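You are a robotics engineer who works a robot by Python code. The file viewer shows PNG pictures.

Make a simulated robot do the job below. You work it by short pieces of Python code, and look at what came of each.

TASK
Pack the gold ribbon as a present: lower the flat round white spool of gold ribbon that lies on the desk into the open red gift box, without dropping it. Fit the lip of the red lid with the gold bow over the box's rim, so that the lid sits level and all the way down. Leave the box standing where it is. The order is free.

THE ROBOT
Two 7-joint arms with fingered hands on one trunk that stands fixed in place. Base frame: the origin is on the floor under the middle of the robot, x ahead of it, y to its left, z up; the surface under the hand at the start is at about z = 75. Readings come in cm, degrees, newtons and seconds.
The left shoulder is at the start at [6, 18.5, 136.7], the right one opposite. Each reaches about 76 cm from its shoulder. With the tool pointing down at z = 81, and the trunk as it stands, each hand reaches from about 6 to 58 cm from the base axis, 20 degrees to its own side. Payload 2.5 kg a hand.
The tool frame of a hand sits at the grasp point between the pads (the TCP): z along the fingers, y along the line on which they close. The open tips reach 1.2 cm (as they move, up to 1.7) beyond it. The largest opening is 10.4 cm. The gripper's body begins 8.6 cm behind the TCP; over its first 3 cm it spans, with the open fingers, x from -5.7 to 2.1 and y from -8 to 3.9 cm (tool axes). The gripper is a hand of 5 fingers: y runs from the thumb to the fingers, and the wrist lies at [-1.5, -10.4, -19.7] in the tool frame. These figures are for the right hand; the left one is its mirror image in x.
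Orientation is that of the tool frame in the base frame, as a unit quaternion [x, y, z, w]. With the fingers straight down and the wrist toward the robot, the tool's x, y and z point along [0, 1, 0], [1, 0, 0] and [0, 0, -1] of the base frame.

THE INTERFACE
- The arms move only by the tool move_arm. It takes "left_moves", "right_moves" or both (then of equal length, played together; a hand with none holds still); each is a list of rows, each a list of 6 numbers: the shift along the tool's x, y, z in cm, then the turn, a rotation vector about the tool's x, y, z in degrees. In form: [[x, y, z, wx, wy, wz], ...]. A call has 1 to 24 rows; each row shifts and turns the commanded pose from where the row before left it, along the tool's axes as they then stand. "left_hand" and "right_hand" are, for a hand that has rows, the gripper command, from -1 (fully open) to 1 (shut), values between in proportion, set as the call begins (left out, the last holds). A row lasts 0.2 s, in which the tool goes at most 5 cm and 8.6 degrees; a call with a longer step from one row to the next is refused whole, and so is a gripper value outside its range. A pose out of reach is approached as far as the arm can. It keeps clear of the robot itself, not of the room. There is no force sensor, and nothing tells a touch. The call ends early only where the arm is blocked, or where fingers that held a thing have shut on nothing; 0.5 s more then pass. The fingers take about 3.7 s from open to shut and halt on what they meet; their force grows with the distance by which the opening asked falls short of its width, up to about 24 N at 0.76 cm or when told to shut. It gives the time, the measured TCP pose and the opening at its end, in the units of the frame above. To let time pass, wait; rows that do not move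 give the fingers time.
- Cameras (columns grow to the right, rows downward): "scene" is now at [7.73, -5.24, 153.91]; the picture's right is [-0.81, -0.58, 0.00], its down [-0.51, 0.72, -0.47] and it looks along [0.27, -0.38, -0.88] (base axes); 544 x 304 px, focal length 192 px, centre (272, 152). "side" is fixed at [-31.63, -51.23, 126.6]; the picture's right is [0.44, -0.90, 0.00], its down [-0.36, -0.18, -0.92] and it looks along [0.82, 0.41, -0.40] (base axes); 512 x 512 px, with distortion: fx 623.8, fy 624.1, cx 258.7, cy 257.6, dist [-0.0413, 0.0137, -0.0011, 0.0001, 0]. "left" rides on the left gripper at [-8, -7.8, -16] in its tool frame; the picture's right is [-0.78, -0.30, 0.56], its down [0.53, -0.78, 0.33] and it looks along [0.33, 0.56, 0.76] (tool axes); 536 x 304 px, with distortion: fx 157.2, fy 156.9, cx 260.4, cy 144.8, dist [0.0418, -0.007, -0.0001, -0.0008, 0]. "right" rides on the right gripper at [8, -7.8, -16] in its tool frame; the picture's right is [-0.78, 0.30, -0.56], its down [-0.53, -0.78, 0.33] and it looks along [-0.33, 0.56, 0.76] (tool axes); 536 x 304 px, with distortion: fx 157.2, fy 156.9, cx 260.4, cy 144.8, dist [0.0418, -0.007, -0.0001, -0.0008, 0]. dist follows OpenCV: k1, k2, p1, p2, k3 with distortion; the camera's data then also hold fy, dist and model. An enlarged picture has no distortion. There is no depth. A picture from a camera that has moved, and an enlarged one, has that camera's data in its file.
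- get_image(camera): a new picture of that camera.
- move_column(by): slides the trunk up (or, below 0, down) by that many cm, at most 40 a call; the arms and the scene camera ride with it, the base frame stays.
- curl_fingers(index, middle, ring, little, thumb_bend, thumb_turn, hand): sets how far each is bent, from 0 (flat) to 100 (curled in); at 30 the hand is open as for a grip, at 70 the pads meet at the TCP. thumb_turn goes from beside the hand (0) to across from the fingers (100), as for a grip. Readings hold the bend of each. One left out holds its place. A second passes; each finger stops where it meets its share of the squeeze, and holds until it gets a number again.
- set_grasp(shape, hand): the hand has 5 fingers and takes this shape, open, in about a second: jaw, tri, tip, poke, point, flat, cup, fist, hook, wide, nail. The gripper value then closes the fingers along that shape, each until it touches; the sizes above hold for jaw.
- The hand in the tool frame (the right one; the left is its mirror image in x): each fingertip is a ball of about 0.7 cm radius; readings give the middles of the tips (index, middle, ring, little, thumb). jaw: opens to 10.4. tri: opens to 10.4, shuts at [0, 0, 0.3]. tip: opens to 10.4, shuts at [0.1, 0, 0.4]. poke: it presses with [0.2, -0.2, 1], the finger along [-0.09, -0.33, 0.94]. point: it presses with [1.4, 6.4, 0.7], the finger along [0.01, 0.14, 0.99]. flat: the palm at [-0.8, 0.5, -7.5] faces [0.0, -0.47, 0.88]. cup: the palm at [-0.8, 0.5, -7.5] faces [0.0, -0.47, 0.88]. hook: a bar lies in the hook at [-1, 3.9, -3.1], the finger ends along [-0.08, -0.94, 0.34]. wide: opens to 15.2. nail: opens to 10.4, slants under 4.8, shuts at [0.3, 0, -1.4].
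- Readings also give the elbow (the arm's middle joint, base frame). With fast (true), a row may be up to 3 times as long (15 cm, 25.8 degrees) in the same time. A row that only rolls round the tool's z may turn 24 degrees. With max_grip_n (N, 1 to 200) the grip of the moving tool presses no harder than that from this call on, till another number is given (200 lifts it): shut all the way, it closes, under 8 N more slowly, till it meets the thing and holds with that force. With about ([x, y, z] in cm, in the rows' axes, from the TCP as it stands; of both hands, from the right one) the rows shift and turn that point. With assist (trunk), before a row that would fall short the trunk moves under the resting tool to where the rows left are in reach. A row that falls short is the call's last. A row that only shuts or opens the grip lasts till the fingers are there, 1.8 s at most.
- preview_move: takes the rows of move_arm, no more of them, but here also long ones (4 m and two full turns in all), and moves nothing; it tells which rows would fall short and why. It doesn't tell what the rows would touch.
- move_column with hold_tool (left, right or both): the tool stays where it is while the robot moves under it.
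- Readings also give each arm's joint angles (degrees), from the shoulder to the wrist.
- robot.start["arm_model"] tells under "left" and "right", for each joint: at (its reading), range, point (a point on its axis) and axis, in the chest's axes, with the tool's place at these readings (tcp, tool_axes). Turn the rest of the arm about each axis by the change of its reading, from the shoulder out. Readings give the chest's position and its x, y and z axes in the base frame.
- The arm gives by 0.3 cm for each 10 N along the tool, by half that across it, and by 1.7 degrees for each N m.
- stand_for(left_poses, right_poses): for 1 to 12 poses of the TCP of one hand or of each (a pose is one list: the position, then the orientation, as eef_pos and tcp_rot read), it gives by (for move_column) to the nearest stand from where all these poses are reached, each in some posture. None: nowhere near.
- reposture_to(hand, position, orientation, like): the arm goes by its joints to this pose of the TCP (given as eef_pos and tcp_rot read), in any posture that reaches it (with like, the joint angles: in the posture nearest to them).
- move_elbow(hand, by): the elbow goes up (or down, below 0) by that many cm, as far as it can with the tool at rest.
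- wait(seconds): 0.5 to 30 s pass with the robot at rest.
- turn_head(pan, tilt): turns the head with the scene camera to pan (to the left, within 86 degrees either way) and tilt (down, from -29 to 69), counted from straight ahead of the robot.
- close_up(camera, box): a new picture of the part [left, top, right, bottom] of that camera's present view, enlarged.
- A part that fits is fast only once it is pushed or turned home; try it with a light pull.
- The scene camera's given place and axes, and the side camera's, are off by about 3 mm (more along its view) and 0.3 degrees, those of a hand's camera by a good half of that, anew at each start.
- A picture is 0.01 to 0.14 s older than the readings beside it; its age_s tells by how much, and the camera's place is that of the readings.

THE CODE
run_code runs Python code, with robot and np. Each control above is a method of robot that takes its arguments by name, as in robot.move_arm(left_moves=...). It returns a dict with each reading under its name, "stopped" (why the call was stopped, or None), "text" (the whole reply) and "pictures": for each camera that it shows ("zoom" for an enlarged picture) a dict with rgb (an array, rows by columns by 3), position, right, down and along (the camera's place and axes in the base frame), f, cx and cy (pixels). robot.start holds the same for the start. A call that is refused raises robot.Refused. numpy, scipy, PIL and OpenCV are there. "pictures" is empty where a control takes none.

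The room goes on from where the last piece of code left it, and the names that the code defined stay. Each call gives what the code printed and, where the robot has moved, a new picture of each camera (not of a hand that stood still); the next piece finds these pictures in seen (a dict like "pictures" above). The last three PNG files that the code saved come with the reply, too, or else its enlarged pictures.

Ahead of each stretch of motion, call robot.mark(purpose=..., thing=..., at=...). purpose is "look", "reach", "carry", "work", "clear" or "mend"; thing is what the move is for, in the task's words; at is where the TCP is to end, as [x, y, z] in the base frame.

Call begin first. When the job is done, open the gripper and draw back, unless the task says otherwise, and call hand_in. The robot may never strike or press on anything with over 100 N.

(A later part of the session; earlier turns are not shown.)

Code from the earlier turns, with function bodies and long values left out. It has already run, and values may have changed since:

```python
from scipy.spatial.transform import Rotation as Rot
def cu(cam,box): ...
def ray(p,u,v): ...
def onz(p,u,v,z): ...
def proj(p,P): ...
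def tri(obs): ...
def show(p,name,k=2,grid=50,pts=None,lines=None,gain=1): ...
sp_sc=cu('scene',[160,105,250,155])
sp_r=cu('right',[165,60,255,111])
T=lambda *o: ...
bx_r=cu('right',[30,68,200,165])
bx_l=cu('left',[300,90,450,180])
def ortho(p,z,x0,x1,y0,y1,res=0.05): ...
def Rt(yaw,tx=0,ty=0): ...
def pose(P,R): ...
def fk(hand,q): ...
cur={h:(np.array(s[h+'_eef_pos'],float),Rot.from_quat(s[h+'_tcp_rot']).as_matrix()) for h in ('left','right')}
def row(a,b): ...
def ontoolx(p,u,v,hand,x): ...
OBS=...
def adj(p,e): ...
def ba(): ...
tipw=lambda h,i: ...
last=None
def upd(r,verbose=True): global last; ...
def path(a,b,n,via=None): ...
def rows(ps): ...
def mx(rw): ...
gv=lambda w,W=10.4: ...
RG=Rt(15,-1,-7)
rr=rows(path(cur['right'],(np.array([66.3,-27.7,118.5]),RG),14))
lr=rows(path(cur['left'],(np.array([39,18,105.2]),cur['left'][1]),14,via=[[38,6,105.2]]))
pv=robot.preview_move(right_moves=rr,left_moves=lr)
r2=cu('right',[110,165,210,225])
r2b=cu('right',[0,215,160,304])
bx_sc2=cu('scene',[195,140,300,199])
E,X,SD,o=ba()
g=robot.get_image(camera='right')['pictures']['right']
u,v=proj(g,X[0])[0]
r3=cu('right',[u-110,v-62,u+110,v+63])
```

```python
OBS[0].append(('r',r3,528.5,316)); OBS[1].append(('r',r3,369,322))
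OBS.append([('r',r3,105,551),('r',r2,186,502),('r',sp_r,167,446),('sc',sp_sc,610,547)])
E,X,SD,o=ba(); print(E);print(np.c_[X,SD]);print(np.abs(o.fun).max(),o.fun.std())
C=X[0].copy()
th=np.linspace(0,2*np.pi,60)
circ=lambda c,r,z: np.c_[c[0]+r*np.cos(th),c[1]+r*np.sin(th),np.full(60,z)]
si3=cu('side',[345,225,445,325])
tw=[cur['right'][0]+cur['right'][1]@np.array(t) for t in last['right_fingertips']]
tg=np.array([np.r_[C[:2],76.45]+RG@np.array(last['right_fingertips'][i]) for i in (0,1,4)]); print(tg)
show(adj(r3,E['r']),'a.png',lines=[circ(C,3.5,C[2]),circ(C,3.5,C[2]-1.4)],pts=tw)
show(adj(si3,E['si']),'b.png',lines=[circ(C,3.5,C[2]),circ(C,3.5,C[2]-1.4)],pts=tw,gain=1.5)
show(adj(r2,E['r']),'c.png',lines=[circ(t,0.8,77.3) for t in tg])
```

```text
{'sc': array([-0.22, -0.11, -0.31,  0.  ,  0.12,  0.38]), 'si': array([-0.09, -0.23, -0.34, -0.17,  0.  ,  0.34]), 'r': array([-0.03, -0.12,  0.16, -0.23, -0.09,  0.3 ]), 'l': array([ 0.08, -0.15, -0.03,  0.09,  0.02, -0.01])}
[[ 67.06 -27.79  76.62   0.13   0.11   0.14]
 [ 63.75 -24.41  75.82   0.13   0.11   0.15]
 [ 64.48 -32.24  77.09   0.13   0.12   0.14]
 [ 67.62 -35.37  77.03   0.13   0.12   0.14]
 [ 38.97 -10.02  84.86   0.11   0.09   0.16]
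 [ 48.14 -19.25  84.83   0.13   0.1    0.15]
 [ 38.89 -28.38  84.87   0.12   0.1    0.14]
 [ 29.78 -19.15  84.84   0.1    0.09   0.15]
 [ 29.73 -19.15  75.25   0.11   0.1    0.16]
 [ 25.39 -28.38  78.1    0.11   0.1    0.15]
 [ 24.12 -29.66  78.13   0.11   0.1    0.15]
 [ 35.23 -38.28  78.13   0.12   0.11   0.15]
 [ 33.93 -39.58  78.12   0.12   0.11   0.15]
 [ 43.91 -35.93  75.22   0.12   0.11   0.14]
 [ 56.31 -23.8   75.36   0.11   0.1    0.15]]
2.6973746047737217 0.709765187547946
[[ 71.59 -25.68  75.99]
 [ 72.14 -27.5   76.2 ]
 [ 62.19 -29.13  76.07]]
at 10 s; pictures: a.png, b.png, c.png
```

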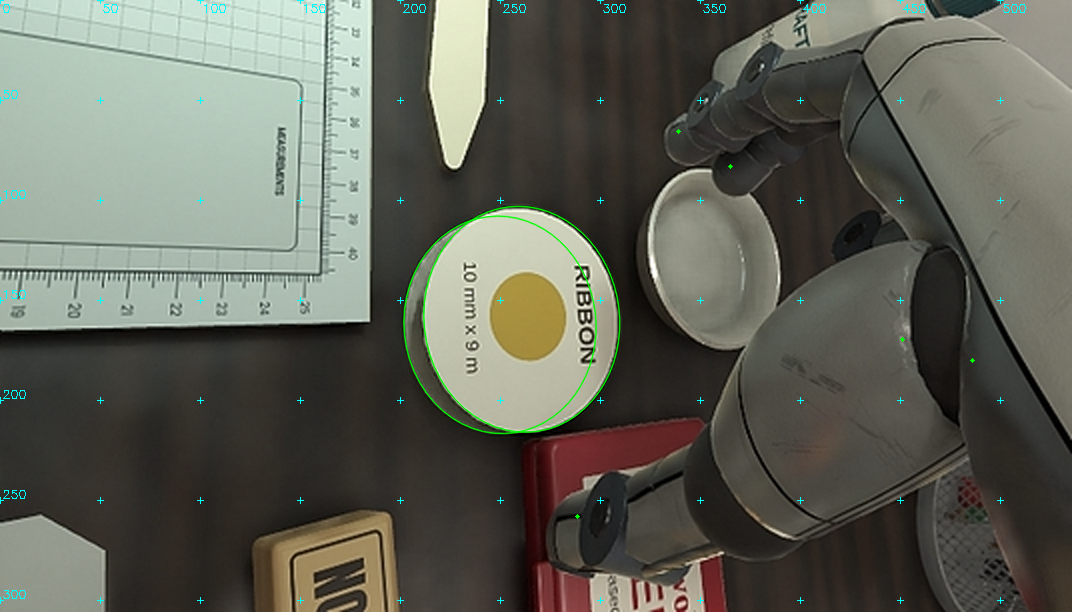

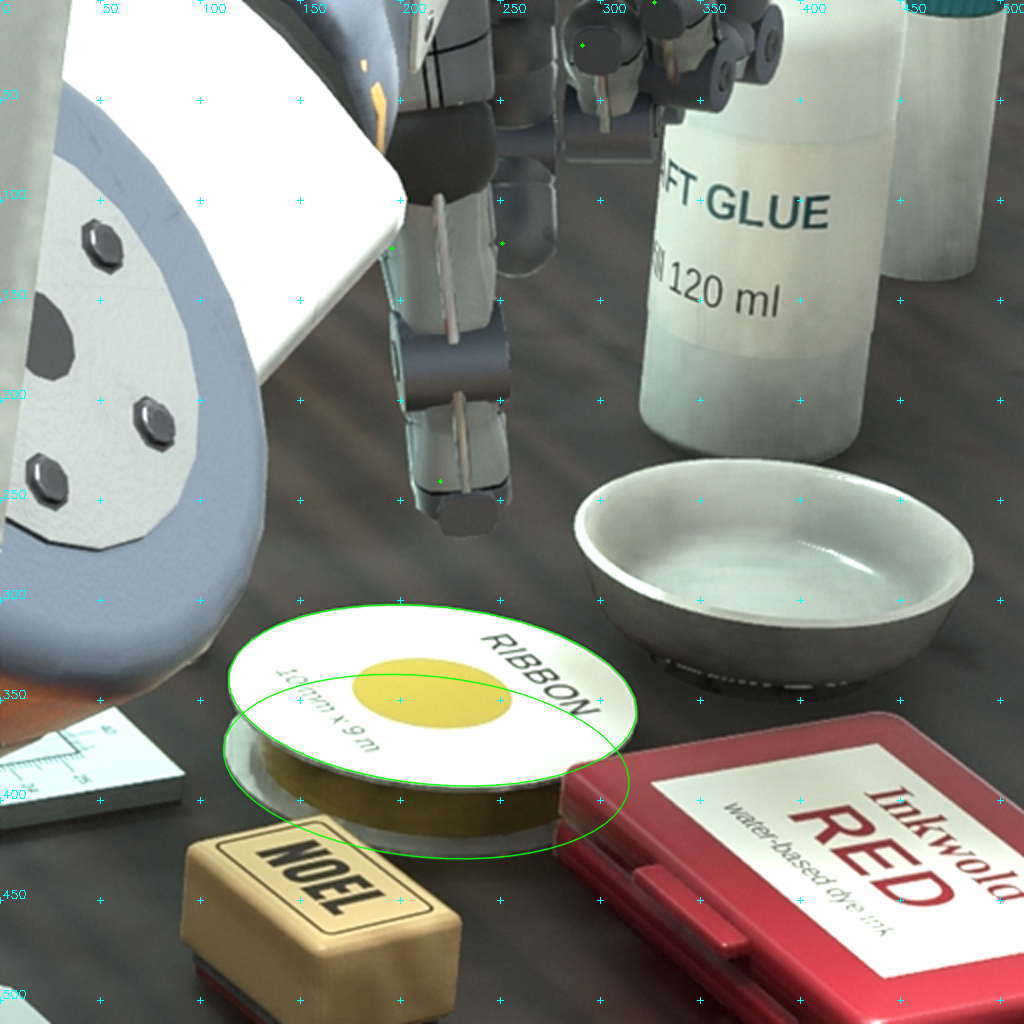

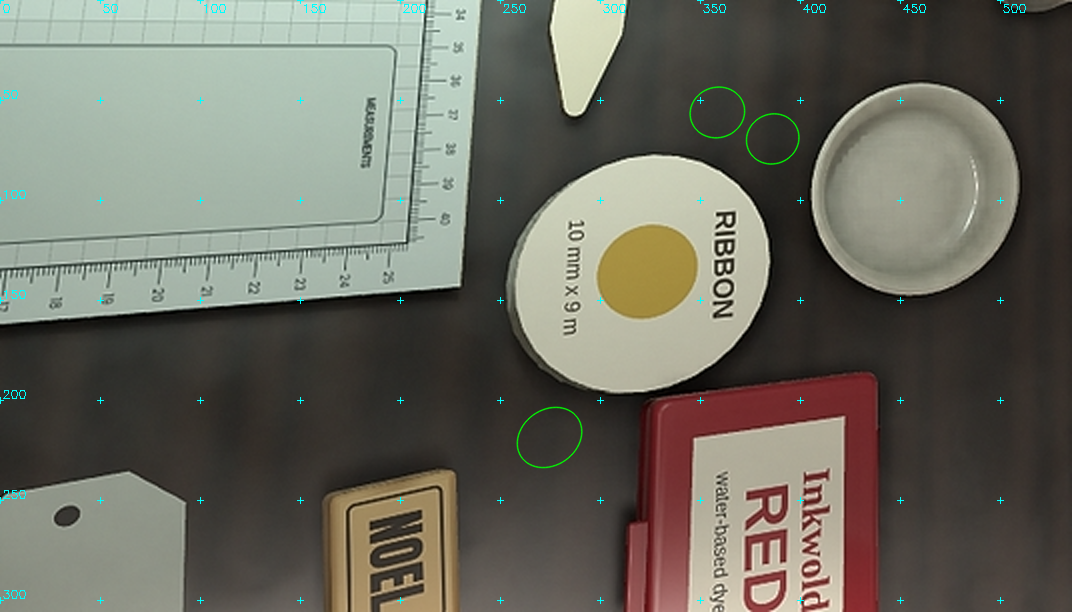

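```python
RG=Rt(15,-0.7,-6.5)
PG=np.array([66.97,-27.55,76.58])
rr=rows(path(cur['right'],(PG,RG),7,via=[PG+[0,0,4],PG+[0,0,2]]))
pv=robot.preview_move(right_moves=rr); print(pv['text'])
upd(robot.move_arm(right_moves=rr))
print(np.degrees(Rot.from_matrix(RG.T@cur['right'][1]).as_rotvec()))
tips=lambda: np.array([cur['right'][0]+cur['right'][1]@np.array(t) for t in last['right_fingertips']])
print(tips())
si4=cu('side',[345,240,435,330]); r4=cu('right',[160,115,360,235]); sc4=cu('scene',[115,40,215,96])
show(adj(r4,E['r']),'a.png',lines=[circ(C,3.5,C[2])],pts=tips())
show(adj(si4,E['si']),'b.png',pts=tips(),gain=1.5); show(adj(sc4,E['sc']),'c.png',pts=tips(),gain=1.5)
```

```text
every row is in reach
right fingertips at the last pose, as now bent (base frame): [[71.7, -25.5, 76.0], [72.2, -27.3, 76.2], [66.8, -29.6, 82.1], [67.0, -30.7, 83.0], [62.2, -29.0, 76.0]]
stopped None | {'clock': 11.5, 'right_eef_pos': [67.11, -27.62, 76.41], 'right_tcp_rot': [0.607, 0.792, -0.031, 0.053], 'right_width': 8.76, 'right_shape': 'tri', 'right_bend': [37.0, 37.0, 95.0, 96.0, 37.0, 98.0], 'right_fingertips': [[0.92, 4.92, 0.44], [-0.99, 4.98, 0.46], [-2.51, -0.74, -5.48], [-3.67, -0.72, -6.17], [0.01, -5.05, 0.29]], 'right_joint angles': [69.8, 21.3, -32.1, 32.5, 43.6, -58.9, -21.0], 'right_elbow': [30.71, -27.29, 94.43], 'chest position': [0.07, -0.0, 101.61]}
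[-0.18 -0.49 -0.06]
[[ 71.64 -25.5   75.94]
 [ 72.19 -27.32  76.15]
 [ 66.79 -29.6   82.14]
 [ 67.07 -30.63  82.97]
 [ 62.25 -28.96  76.04]]
at 11 s; pictures: scene, right, side, a.png, b.png, c.png
```

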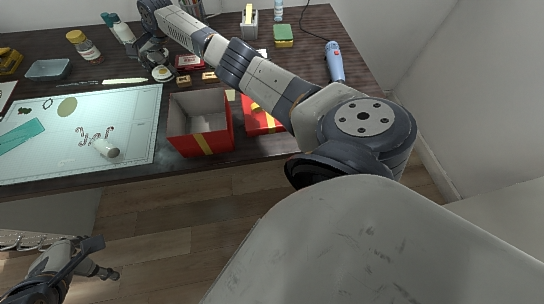

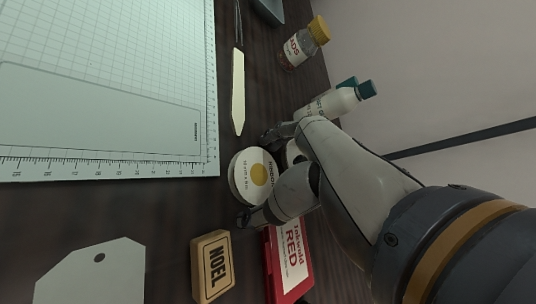

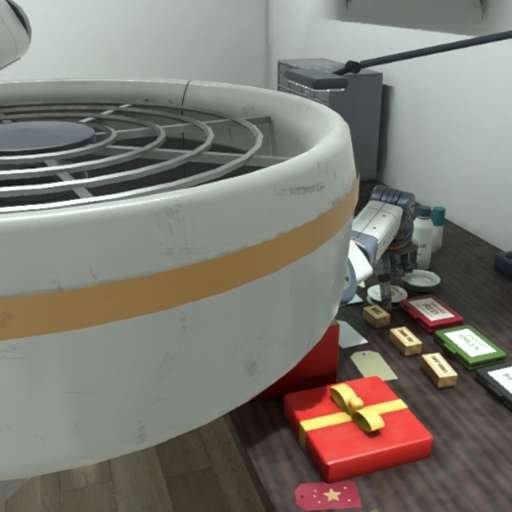

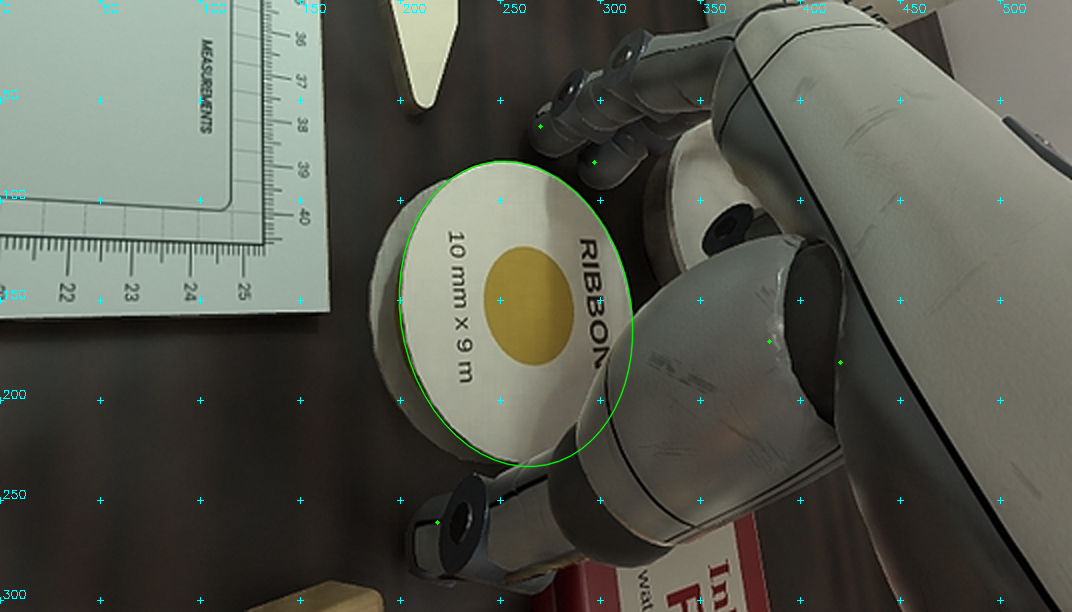

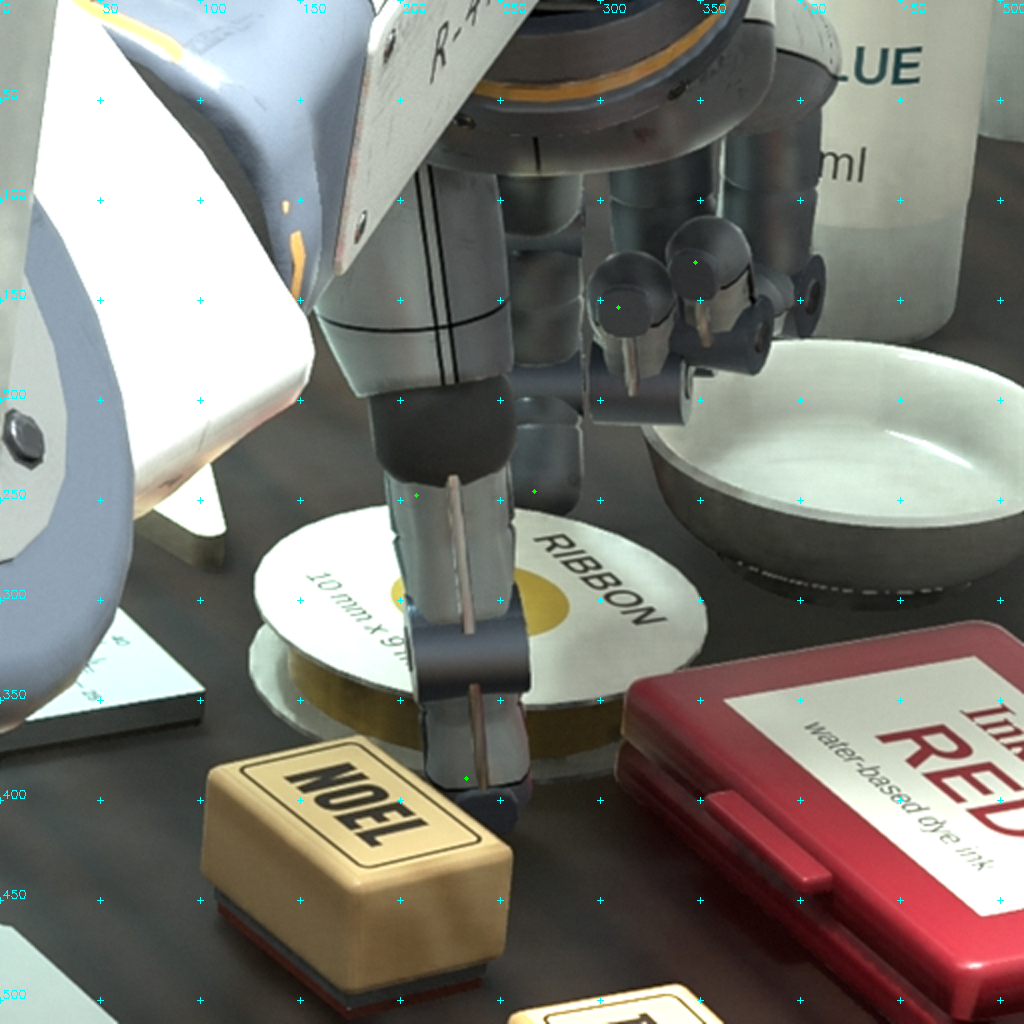

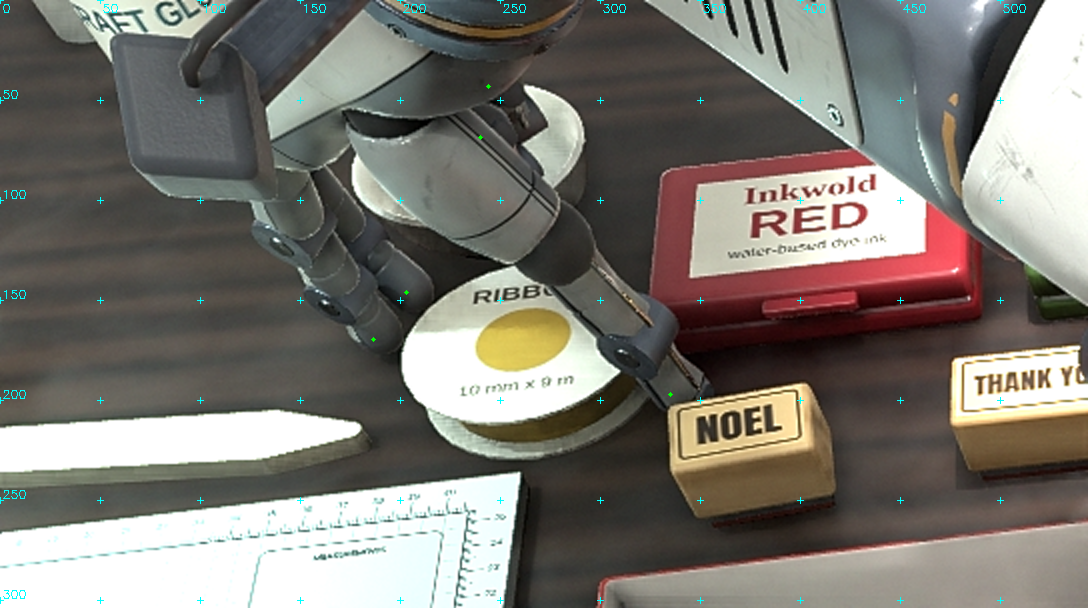

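```python
upd(robot.move_arm(right_moves=[[0,0,0,0,0,0]],right_hand=1,max_grip_n=8))
print(tips())
si4=cu('side',[345,240,435,330]); r5=cu('right',[160,115,360,235]); sc4=cu('scene',[115,40,215,96])
show(adj(r5,E['r']),'a.png',lines=[circ(C,3.5,C[2])],pts=tips())
show(adj(si4,E['si']),'b.png',pts=tips(),gain=1.5); show(adj(sc4,E['sc']),'c.png',pts=tips(),gain=1.5)
grasp_pose=cur['right']
```

```text
stopped None | {'clock': 13.2, 'right_eef_pos': [67.11, -27.65, 76.43], 'right_tcp_rot': [0.607, 0.792, -0.031, 0.053], 'right_width': 6.5, 'right_shape': 'tri', 'right_bend': [45.0, 46.0, 98.0, 99.0, 45.0, 99.0], 'right_fingertips': [[0.9, 3.92, 0.34], [-0.86, 3.8, 0.3], [-2.49, -0.72, -6.0], [-3.59, -0.73, -6.58], [0.06, -4.05, 0.3]], 'right_joint angles': [69.8, 21.3, -32.1, 32.6, 43.6, -58.9, -21.0], 'right_elbow': [30.71, -27.29, 94.43], 'chest position': [0.07, -0.0, 101.62]}
[[ 70.68 -25.8   76.04]
 [ 71.01 -27.52  76.29]
 [ 66.78 -29.54  82.68]
 [ 67.02 -30.54  83.39]
 [ 63.2  -28.68  76.06]]
at 13 s; pictures: scene, right, side, a.png, b.png, c.png
```

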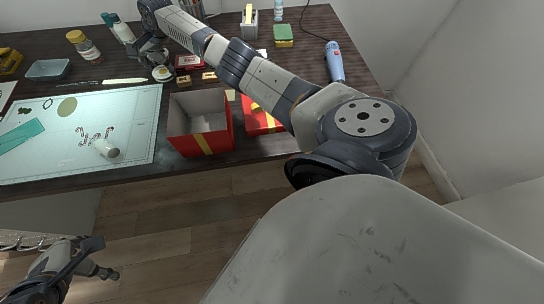

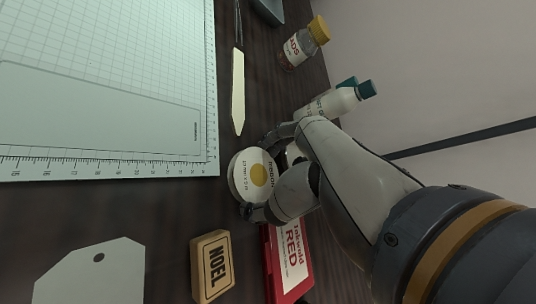

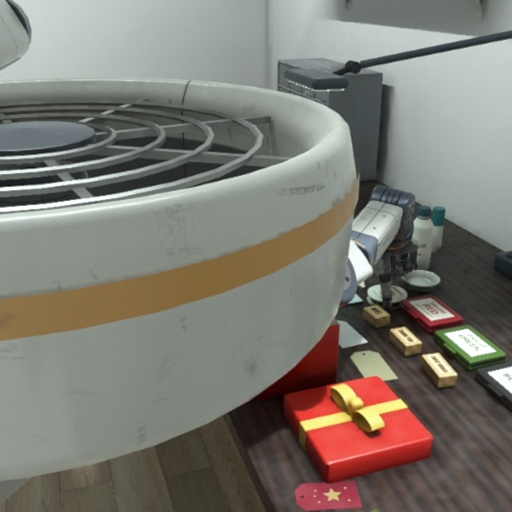

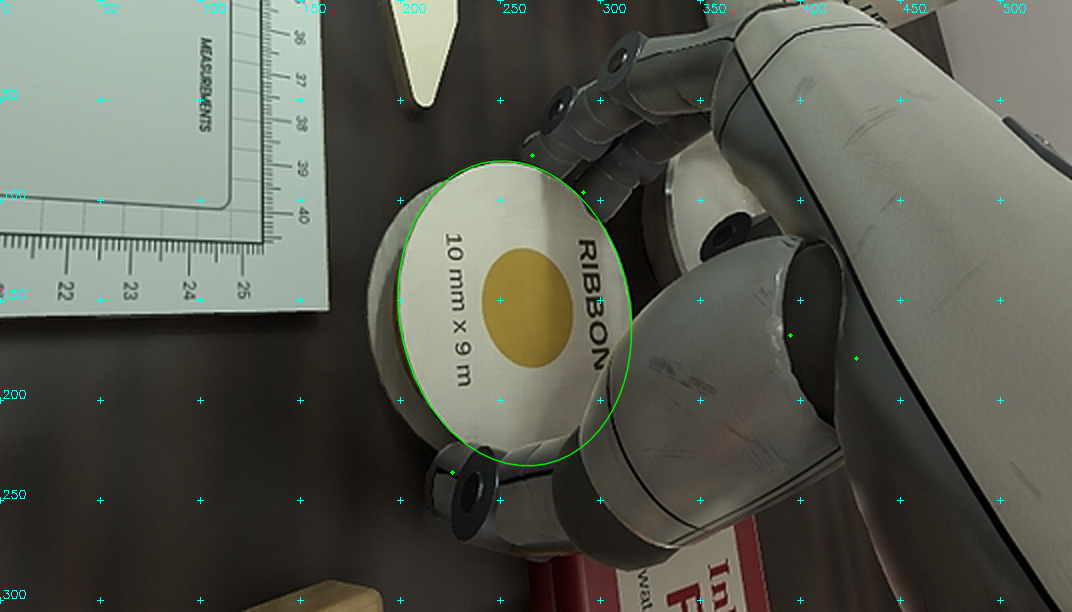

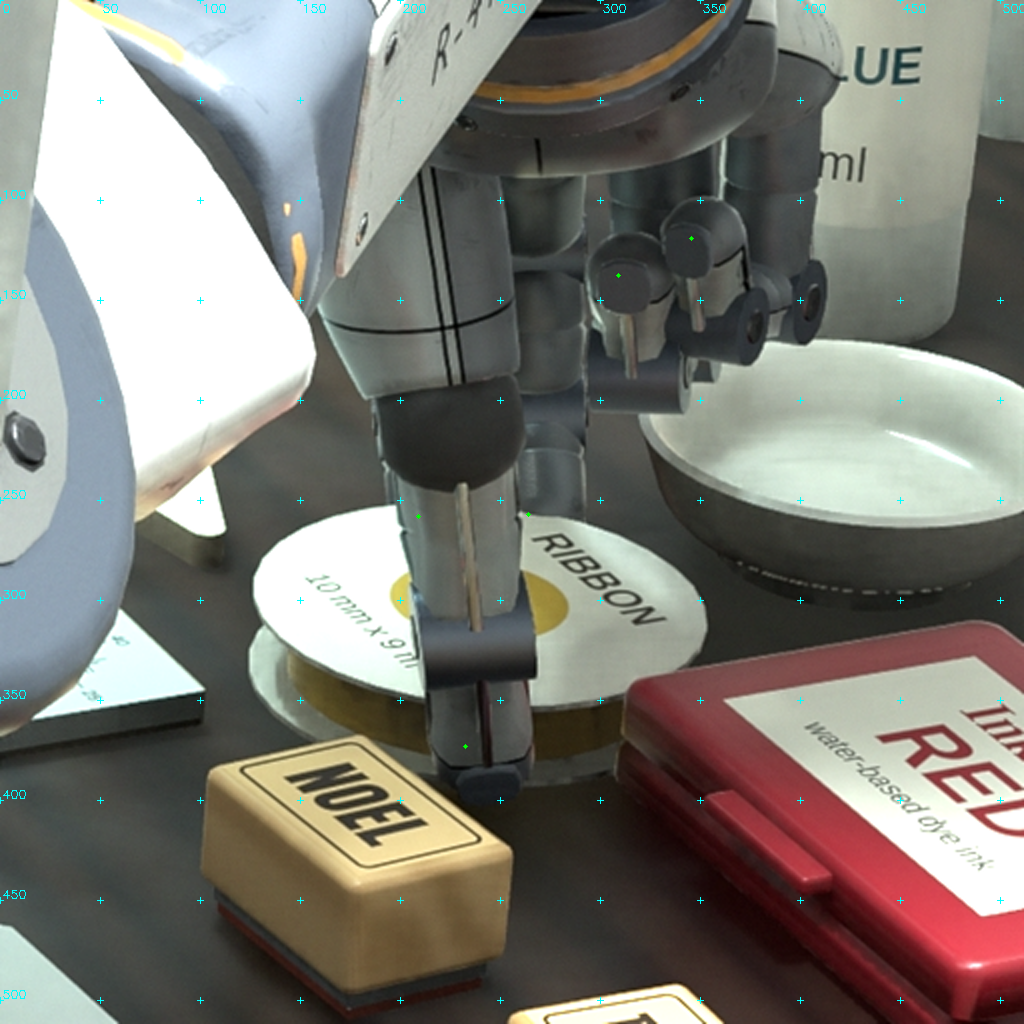

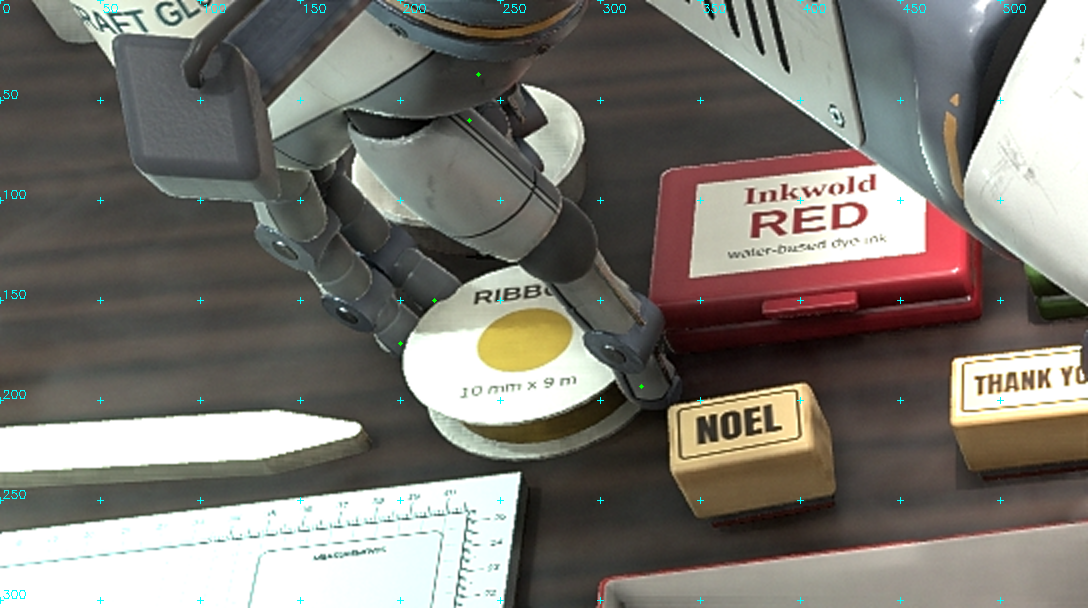

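```python
BC=X[4:8].mean(0); print('box',BC)
robot.mark(purpose='carry',thing='spool of gold ribbon',at=[38.7,-18.5,76.7])
upd(robot.move_column(by=3))
si4=cu('side',[345,230,435,320]); r6=cu('right',[160,115,360,235])
Cl=grasp_pose[1].T@(C-grasp_pose[0])
def held(P): return (np.atleast_2d(P)-grasp_pose[0])@grasp_pose[1]@cur['right'][1].T+cur['right'][0]
show(adj(r6,E['r']),'a.png',lines=[held(circ(C,3.5,C[2]))],pts=tips())
show(adj(si4,E['si']),'b.png',lines=[held(circ(C,3.5,C[2]))],gain=1.5)
```

```text
box [ 38.94 -19.2   84.85]
stopped None | {'clock': 14.2, 'right_eef_pos': [67.02, -27.56, 79.45], 'right_tcp_rot': [0.607, 0.793, -0.03, 0.048], 'right_width': 6.53, 'right_shape': 'tri', 'right_bend': [45.0, 46.0, 100.0, 100.0, 44.0, 99.0], 'right_fingertips': [[0.9, 3.92, 0.34], [-0.86, 3.8, 0.3], [-2.46, -0.53, -6.5], [-3.71, -0.61, -7.01], [0.06, -4.05, 0.3]], 'right_joint angles': [70.4, 21.3, -32.8, 31.6, 44.7, -58.9, -21.3], 'right_elbow': [30.88, -27.01, 97.71], 'chest position': [-0.0, -0.05, 104.66]}
at 14 s; pictures: scene, right, left, side, a.png, b.png
```

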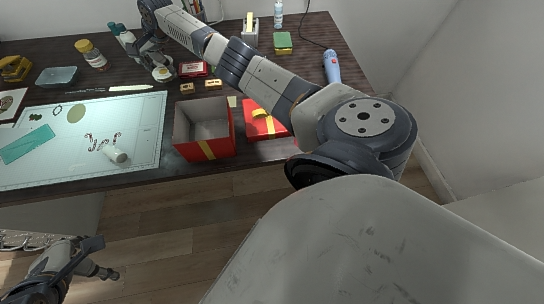

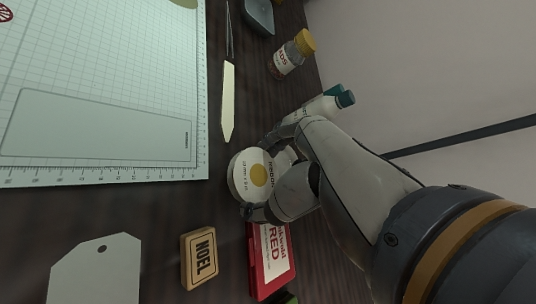

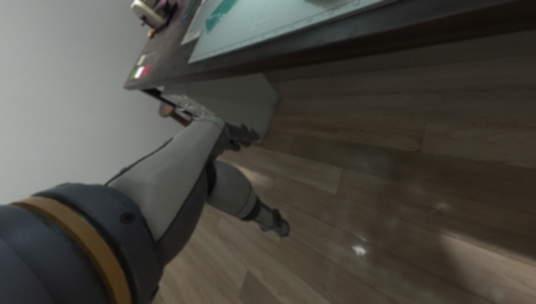

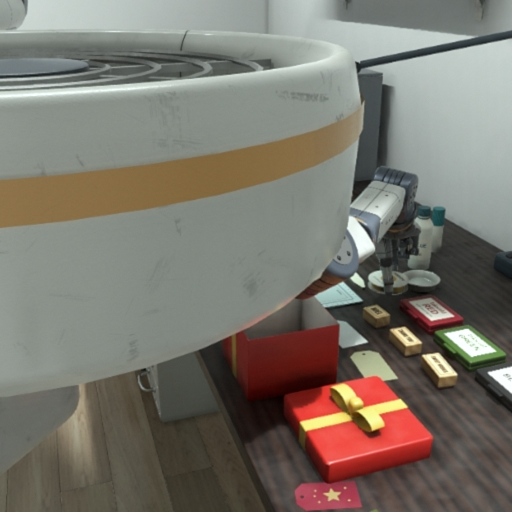

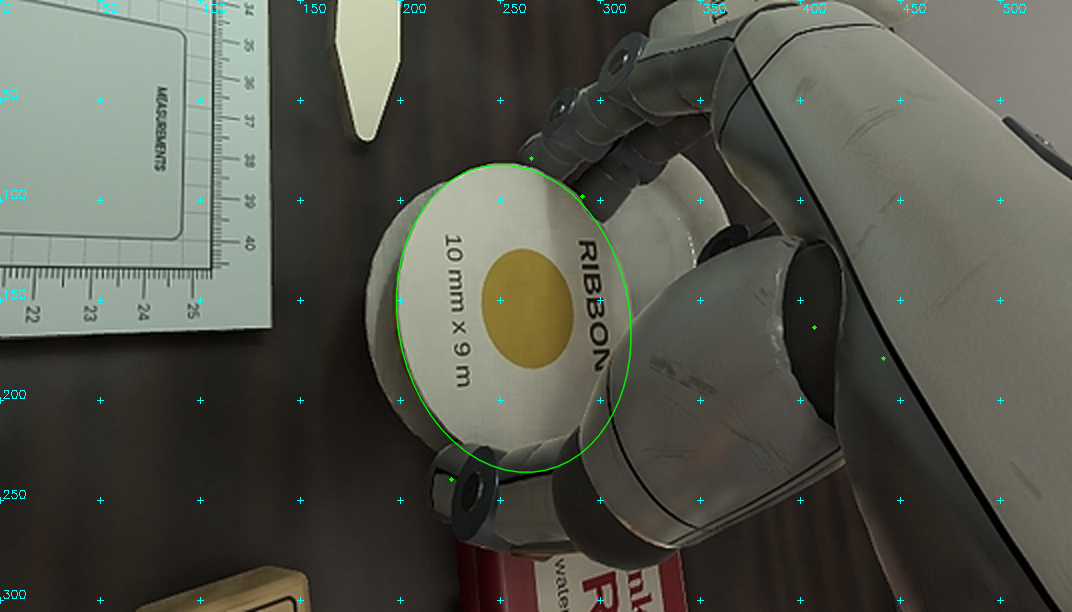

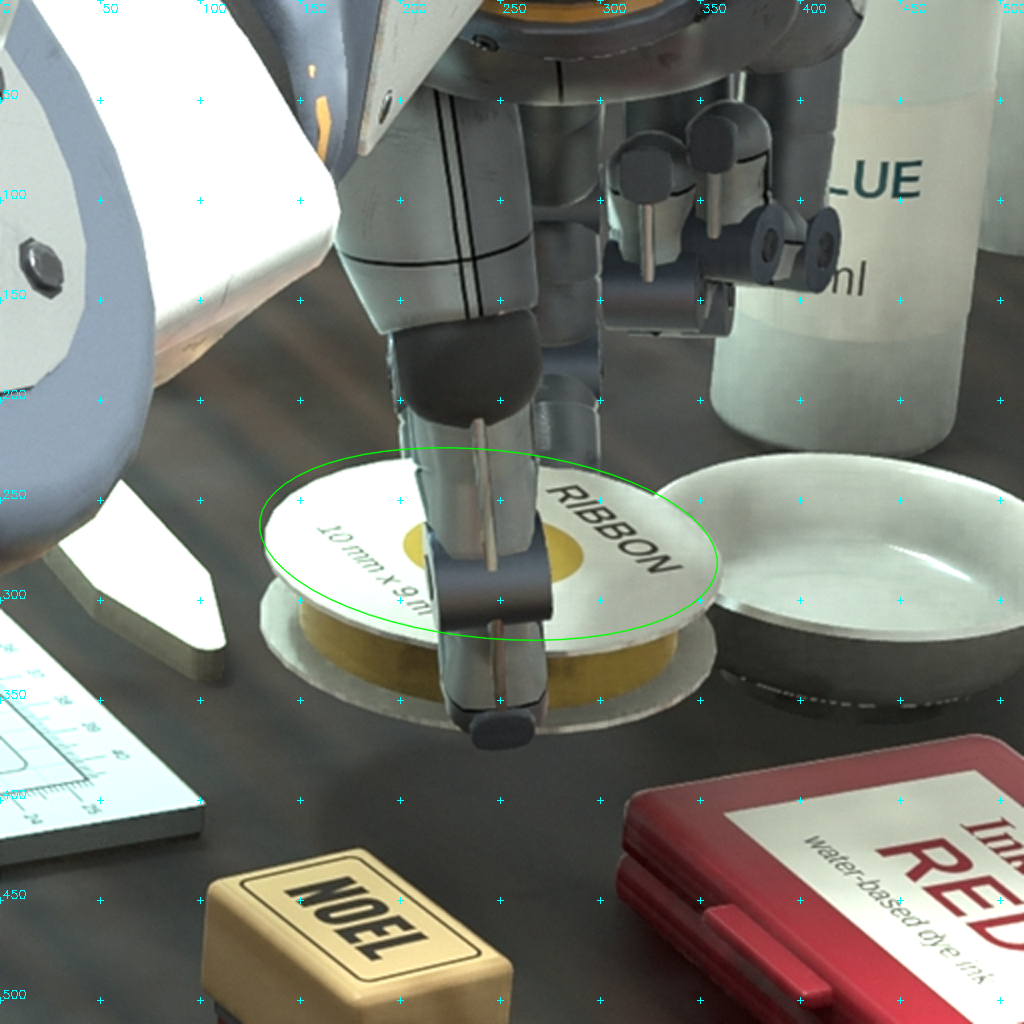

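```python
def spheres(w):
    a=w/2+0.7
    return np.array([[0,-a,0.3,0.9],[0,-a+0.1,-2.0,0.95],[0.3,-3.3,-5,1.3],[0.6,-2.6,-7,1.7],[0.6,-2.2,-9,1.8],
     [0.9,a,0.35,0.8],[1.0,a+0.5,-1.3,0.95],[1.15,a+0.2,-3.8,1.05],[1.3,3.0,-7.6,1.1],
     [-0.9,a,0.35,0.8],[-0.9,a+1.0,-1.2,0.95],[-0.9,a+1.2,-3.8,1.05],[-0.9,3.4,-7.4,1.1],
     [-2.7,3.0,-3.2,1.05],[-2.9,3.0,-7.6,1.1],[-4.4,2.2,-4.8,1.05],[-4.7,2.5,-8.4,1.1],
     [-4.3,-4,-11,1.4],[0.7,-4,-11,1.4],[-3.5,-7,-12.3,1.4],[0.5,-7,-12.3,1.4]])
Rb=Rot.from_euler('z',-45.2,degrees=True).as_matrix()
def clear(P,R,w):
    S_=spheres(w); Q=(S_[:,:3]@R.T+P-[BC[0],BC[1],0])@Rb
    d=6.25-np.abs(Q[:,:2]).max(1); up=Q[:,2]-BC[2]
    return np.where(up>0,np.hypot(d,up),d)-S_[:,3]
for yaw in (15,5,0,-10,-20,-30,-45):
    R=Rt(yaw,-0.9,-7); best=max((clear(np.array([BC[0]+dx,BC[1]+dy,76.6]),R,7.8).min(),dx,dy) for dx in np.arange(-2,2,.1) for dy in np.arange(-2,2.5,.1))
    print(yaw,np.array(best),clear(np.array([BC[0]+best[1],BC[1]+best[2],76.6]),R,7.8))
for up in (12,14,17,20):
    R=Rt(0,-0.9,-7)
    ps=path(cur['right'],(np.array([38.2,-18.7,89-up]),R),12)+[(np.array([38.2,-18.7,76.6-up]),R)]
    print(up,robot.preview_move(right_moves=rows(ps))['text'][:300])
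```

```text
15 [ 0.78 -1.1   0.4 ] [0.84 0.99 1.43 0.89 0.82 1.53 0.82 0.78 2.04 2.42 1.33 0.93 2.79 2.81 3.09 1.92 1.96 1.8  1.46 3.12 2.39]
5 [ 1.16 -0.7  -0.2 ] [1.16 1.33 1.74 1.35 1.35 2.   1.29 1.17 2.15 2.14 1.51 1.55 3.26 1.91 2.16 1.29 1.3  1.77 1.62 3.03 2.39]
0 [ 1.19 -0.6  -0.1 ] [1.56 1.59 1.58 1.26 1.3  2.08 1.38 1.2  2.04 1.9  1.19 1.21 3.2  1.85 2.09 1.38 1.36 1.81 1.54 2.94 2.43]
-10 [ 0.83 -0.2   0.6 ] [1.05 0.89 1.1  0.94 1.06 1.82 1.15 0.87 1.39 1.72 0.88 0.83 2.97 2.04 2.24 1.86 1.77 2.17 1.35 2.94 2.62]
-20 [ 0.46 -0.5   0.4 ] [0.57 0.46 0.87 0.85 1.04 2.28 1.83 1.8  1.99 1.52 0.57 0.46 2.82 2.2  2.35 2.31 2.17 2.18 1.3  2.87 2.77]
-30 [0.19 1.   1.9 ] [0.28 0.22 0.81 0.91 1.16 1.37 0.8  0.36 0.2  1.41 0.36 0.19 2.23 2.4  2.51 2.81 2.62 2.51 1.33 2.95 2.82]
-45 [0.11 1.4  2.3 ] [0.11 0.12 0.92 0.5  0.24 1.49 0.87 0.96 0.31 1.49 0.36 0.11 2.51 2.89 2.91 3.71 3.47 2.04 1.49 3.16 2.71]
12 every row is in reach
right fingertips at the last pose, as now bent (base frame): [[42.3, -17.8, 64.0], [42.2, -19.6, 64.2], [37.7, -20.3, 71.2], [37.6, -21.5, 71.8], [34.4, -18.7, 64.0]]
14 every row is in reach
right fingertips at the last pose, as now bent (base frame): [[42.3, -17.9, 62.0], [42.2, -19.6, 62.2], [37.8, -20.4, 69.1], [37.6, -21.5, 69.8], [34.4, -18.7, 62.0]]
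17 every row is in reach
right fingertips at the last pose, as now bent (base frame): [[42.3, -17.9, 59.0], [42.2, -19.6, 59.2], [37.8, -20.3, 66.2], [37.7, -21.5, 66.8], [34.4, -18.7, 59.0]]
20 every row is in reach
right fingertips at the last pose, as now bent (base frame): [[42.4, -17.8, 55.9], [42.3, -19.6, 56.2], [37.8, -20.3, 63.1], [37.7, -21.5, 63.8], [34.5, -18.7, 56.0]]
at 14 s; pictures: scene, side
```

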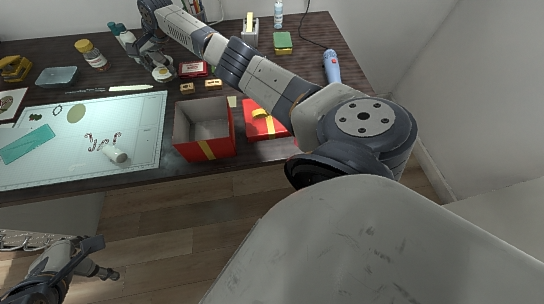

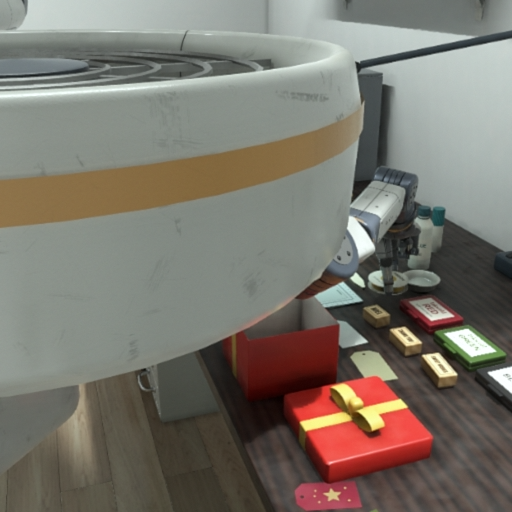

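```python
upd(robot.move_column(by=17),False)
print(last['right_width'])
RP=Rt(2,-0.9,-7); PP=np.array([BC[0]-0.62,BC[1]+0.1,76.7])
rr=rows(path(cur['right'],(np.r_[PP[:2],87.5],RP),15,via=[np.r_[PP[:2],96]]))
pv=robot.preview_move(right_moves=rr); print(pv['text'],mx(rr))
if 'every row is in reach' in pv['text'] and last['right_width']>6:
    upd(robot.move_arm(right_moves=rr))
    print(np.degrees(Rot.from_matrix(RP.T@cur['right'][1]).as_rotvec()))
    rim=X[[4,5,6,7,4]]
    r7=cu('right',[110,80,410,250]); si7=cu('side',[180,190,400,410])
    show(adj(r7,E['r']),'a.png',lines=[held(circ(C,3.5,C[2])),rim],pts=tips())
    show(adj(si7,E['si']),'b.png',lines=[held(circ(C,3.5,C[2])),rim],gain=1.5)
```

```text
6.53
every row is in reach
right fingertips at the last pose, as now bent (base frame): [[42.3, -18.0, 86.9], [42.3, -19.8, 87.2], [37.8, -20.6, 94.1], [37.8, -21.7, 94.9], [34.4, -19.1, 87.0]] (np.float64(3.5415199706494), np.float64(1.1593309936930316))
stopped None | {'clock': 20.3, 'right_eef_pos': [38.54, -18.92, 87.35], 'right_tcp_rot': [0.695, 0.716, -0.037, 0.054], 'right_width': 6.31, 'right_shape': 'tri', 'right_bend': [45.0, 46.0, 100.0, 100.0, 46.0, 99.0], 'right_fingertips': [[0.9, 3.92, 0.34], [-0.86, 3.8, 0.3], [-2.59, -0.5, -6.61], [-3.63, -0.53, -7.04], [0.06, -4.05, 0.3]], 'right_joint angles': [7.5, 46.5, -33.5, 129.9, 10.7, -81.2, 45.5], 'right_elbow': [10.07, -37.54, 102.67], 'chest position': [-0.02, 0.01, 121.7]}
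[-0.33 -0.4   0.31]
at 20 s; pictures: scene, right, left, side, a.png, b.png
```

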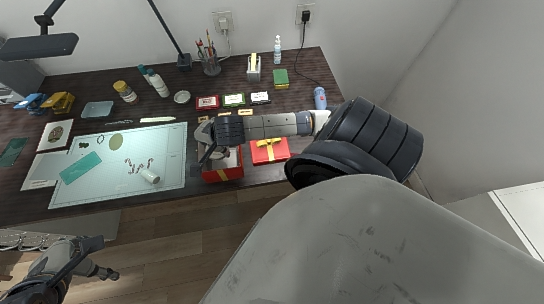

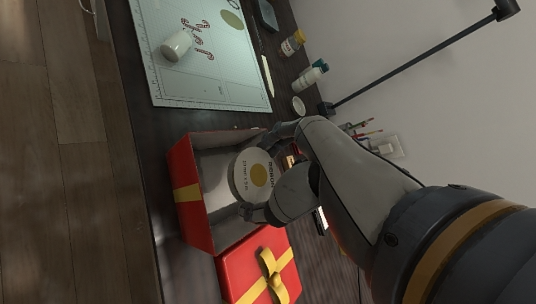

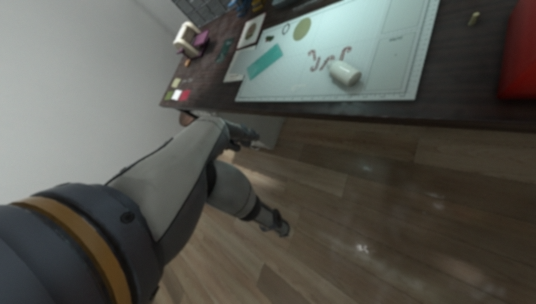

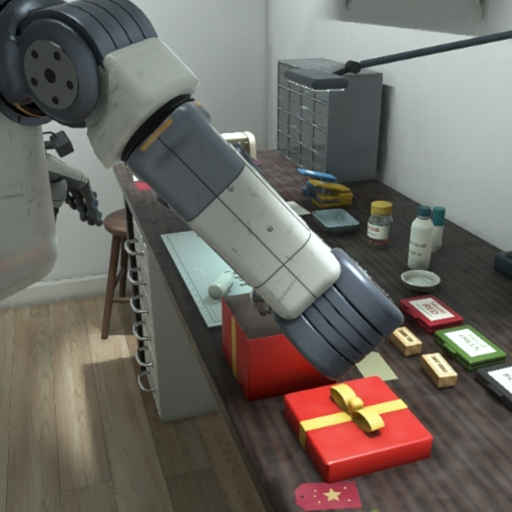

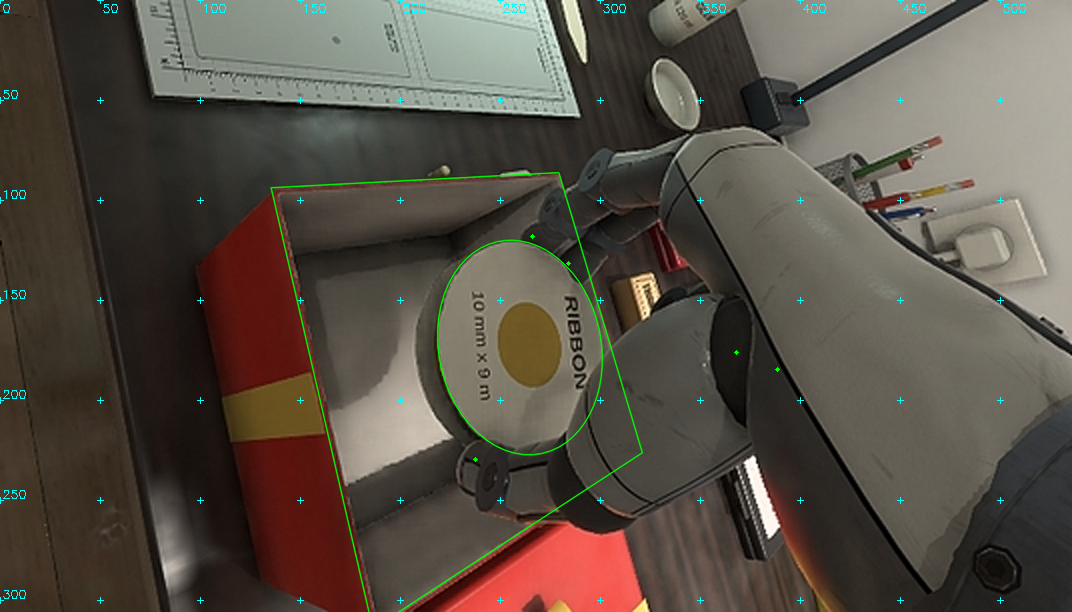

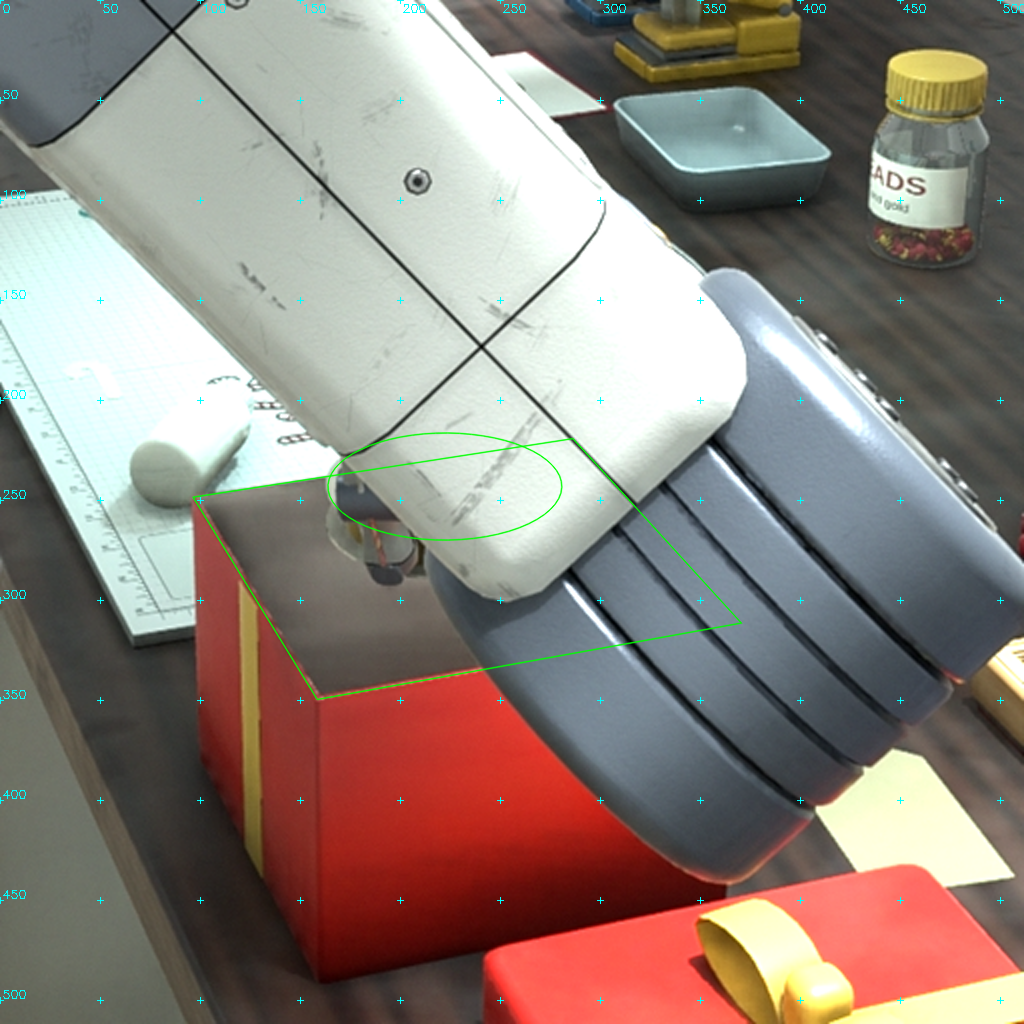

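```python
fl=T((adj(r7,E['r']),451,232),(adj(bx_sc2,E['sc']),231,275),(adj(bx_r,E['r']),697,236),(adj(bx_l,E['l']),374,203)); print('floor',fl)
zf=float(np.clip(fl[0][2],75.35,75.6))
PP[2]=76.45+(zf-75.24)
rr=rows(path(cur['right'],(PP,RP),13,via=[np.r_[PP[:2],83],np.r_[PP[:2],78.5]]))
upd(robot.move_arm(right_moves=rr))
print(PP,np.degrees(Rot.from_matrix(RP.T@cur['right'][1]).as_rotvec()))
r8=cu('right',[60,40,460,270]); si8=cu('side',[200,240,370,410]); sc8=cu('scene',[170,125,290,193])
show(adj(r8,E['r']),'a.png',lines=[held(circ(C,3.5,C[2])),rim],gain=1.5)
show(adj(si8,E['si']),'b.png',lines=[rim],gain=1.5);show(adj(sc8,E['sc']),'c.png',lines=[rim],gain=1.5)
```

```text
floor (array([ 47.83, -19.27,  75.7 ]), [0.14, 0.07, 0.06, 0.14])
stopped None | {'clock': 23.1, 'right_eef_pos': [38.19, -19.08, 76.88], 'right_tcp_rot': [0.695, 0.716, -0.035, 0.049], 'right_width': 6.35, 'right_shape': 'tri', 'right_bend': [45.0, 46.0, 100.0, 100.0, 46.0, 99.0], 'right_fingertips': [[0.9, 3.92, 0.34], [-0.86, 3.8, 0.3], [-2.59, -0.5, -6.61], [-3.63, -0.53, -7.04], [0.06, -4.05, 0.3]], 'right_joint angles': [0.6, 40.8, -38.1, 111.6, -1.0, -61.9, 48.3], 'right_elbow': [7.92, -35.3, 100.24], 'chest position': [-0.02, 0.02, 121.7]}
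[ 38.32 -19.1   76.81] [-0.1   0.17  0.3 ]
at 23 s; pictures: scene, right, side, a.png, b.png, c.png
```

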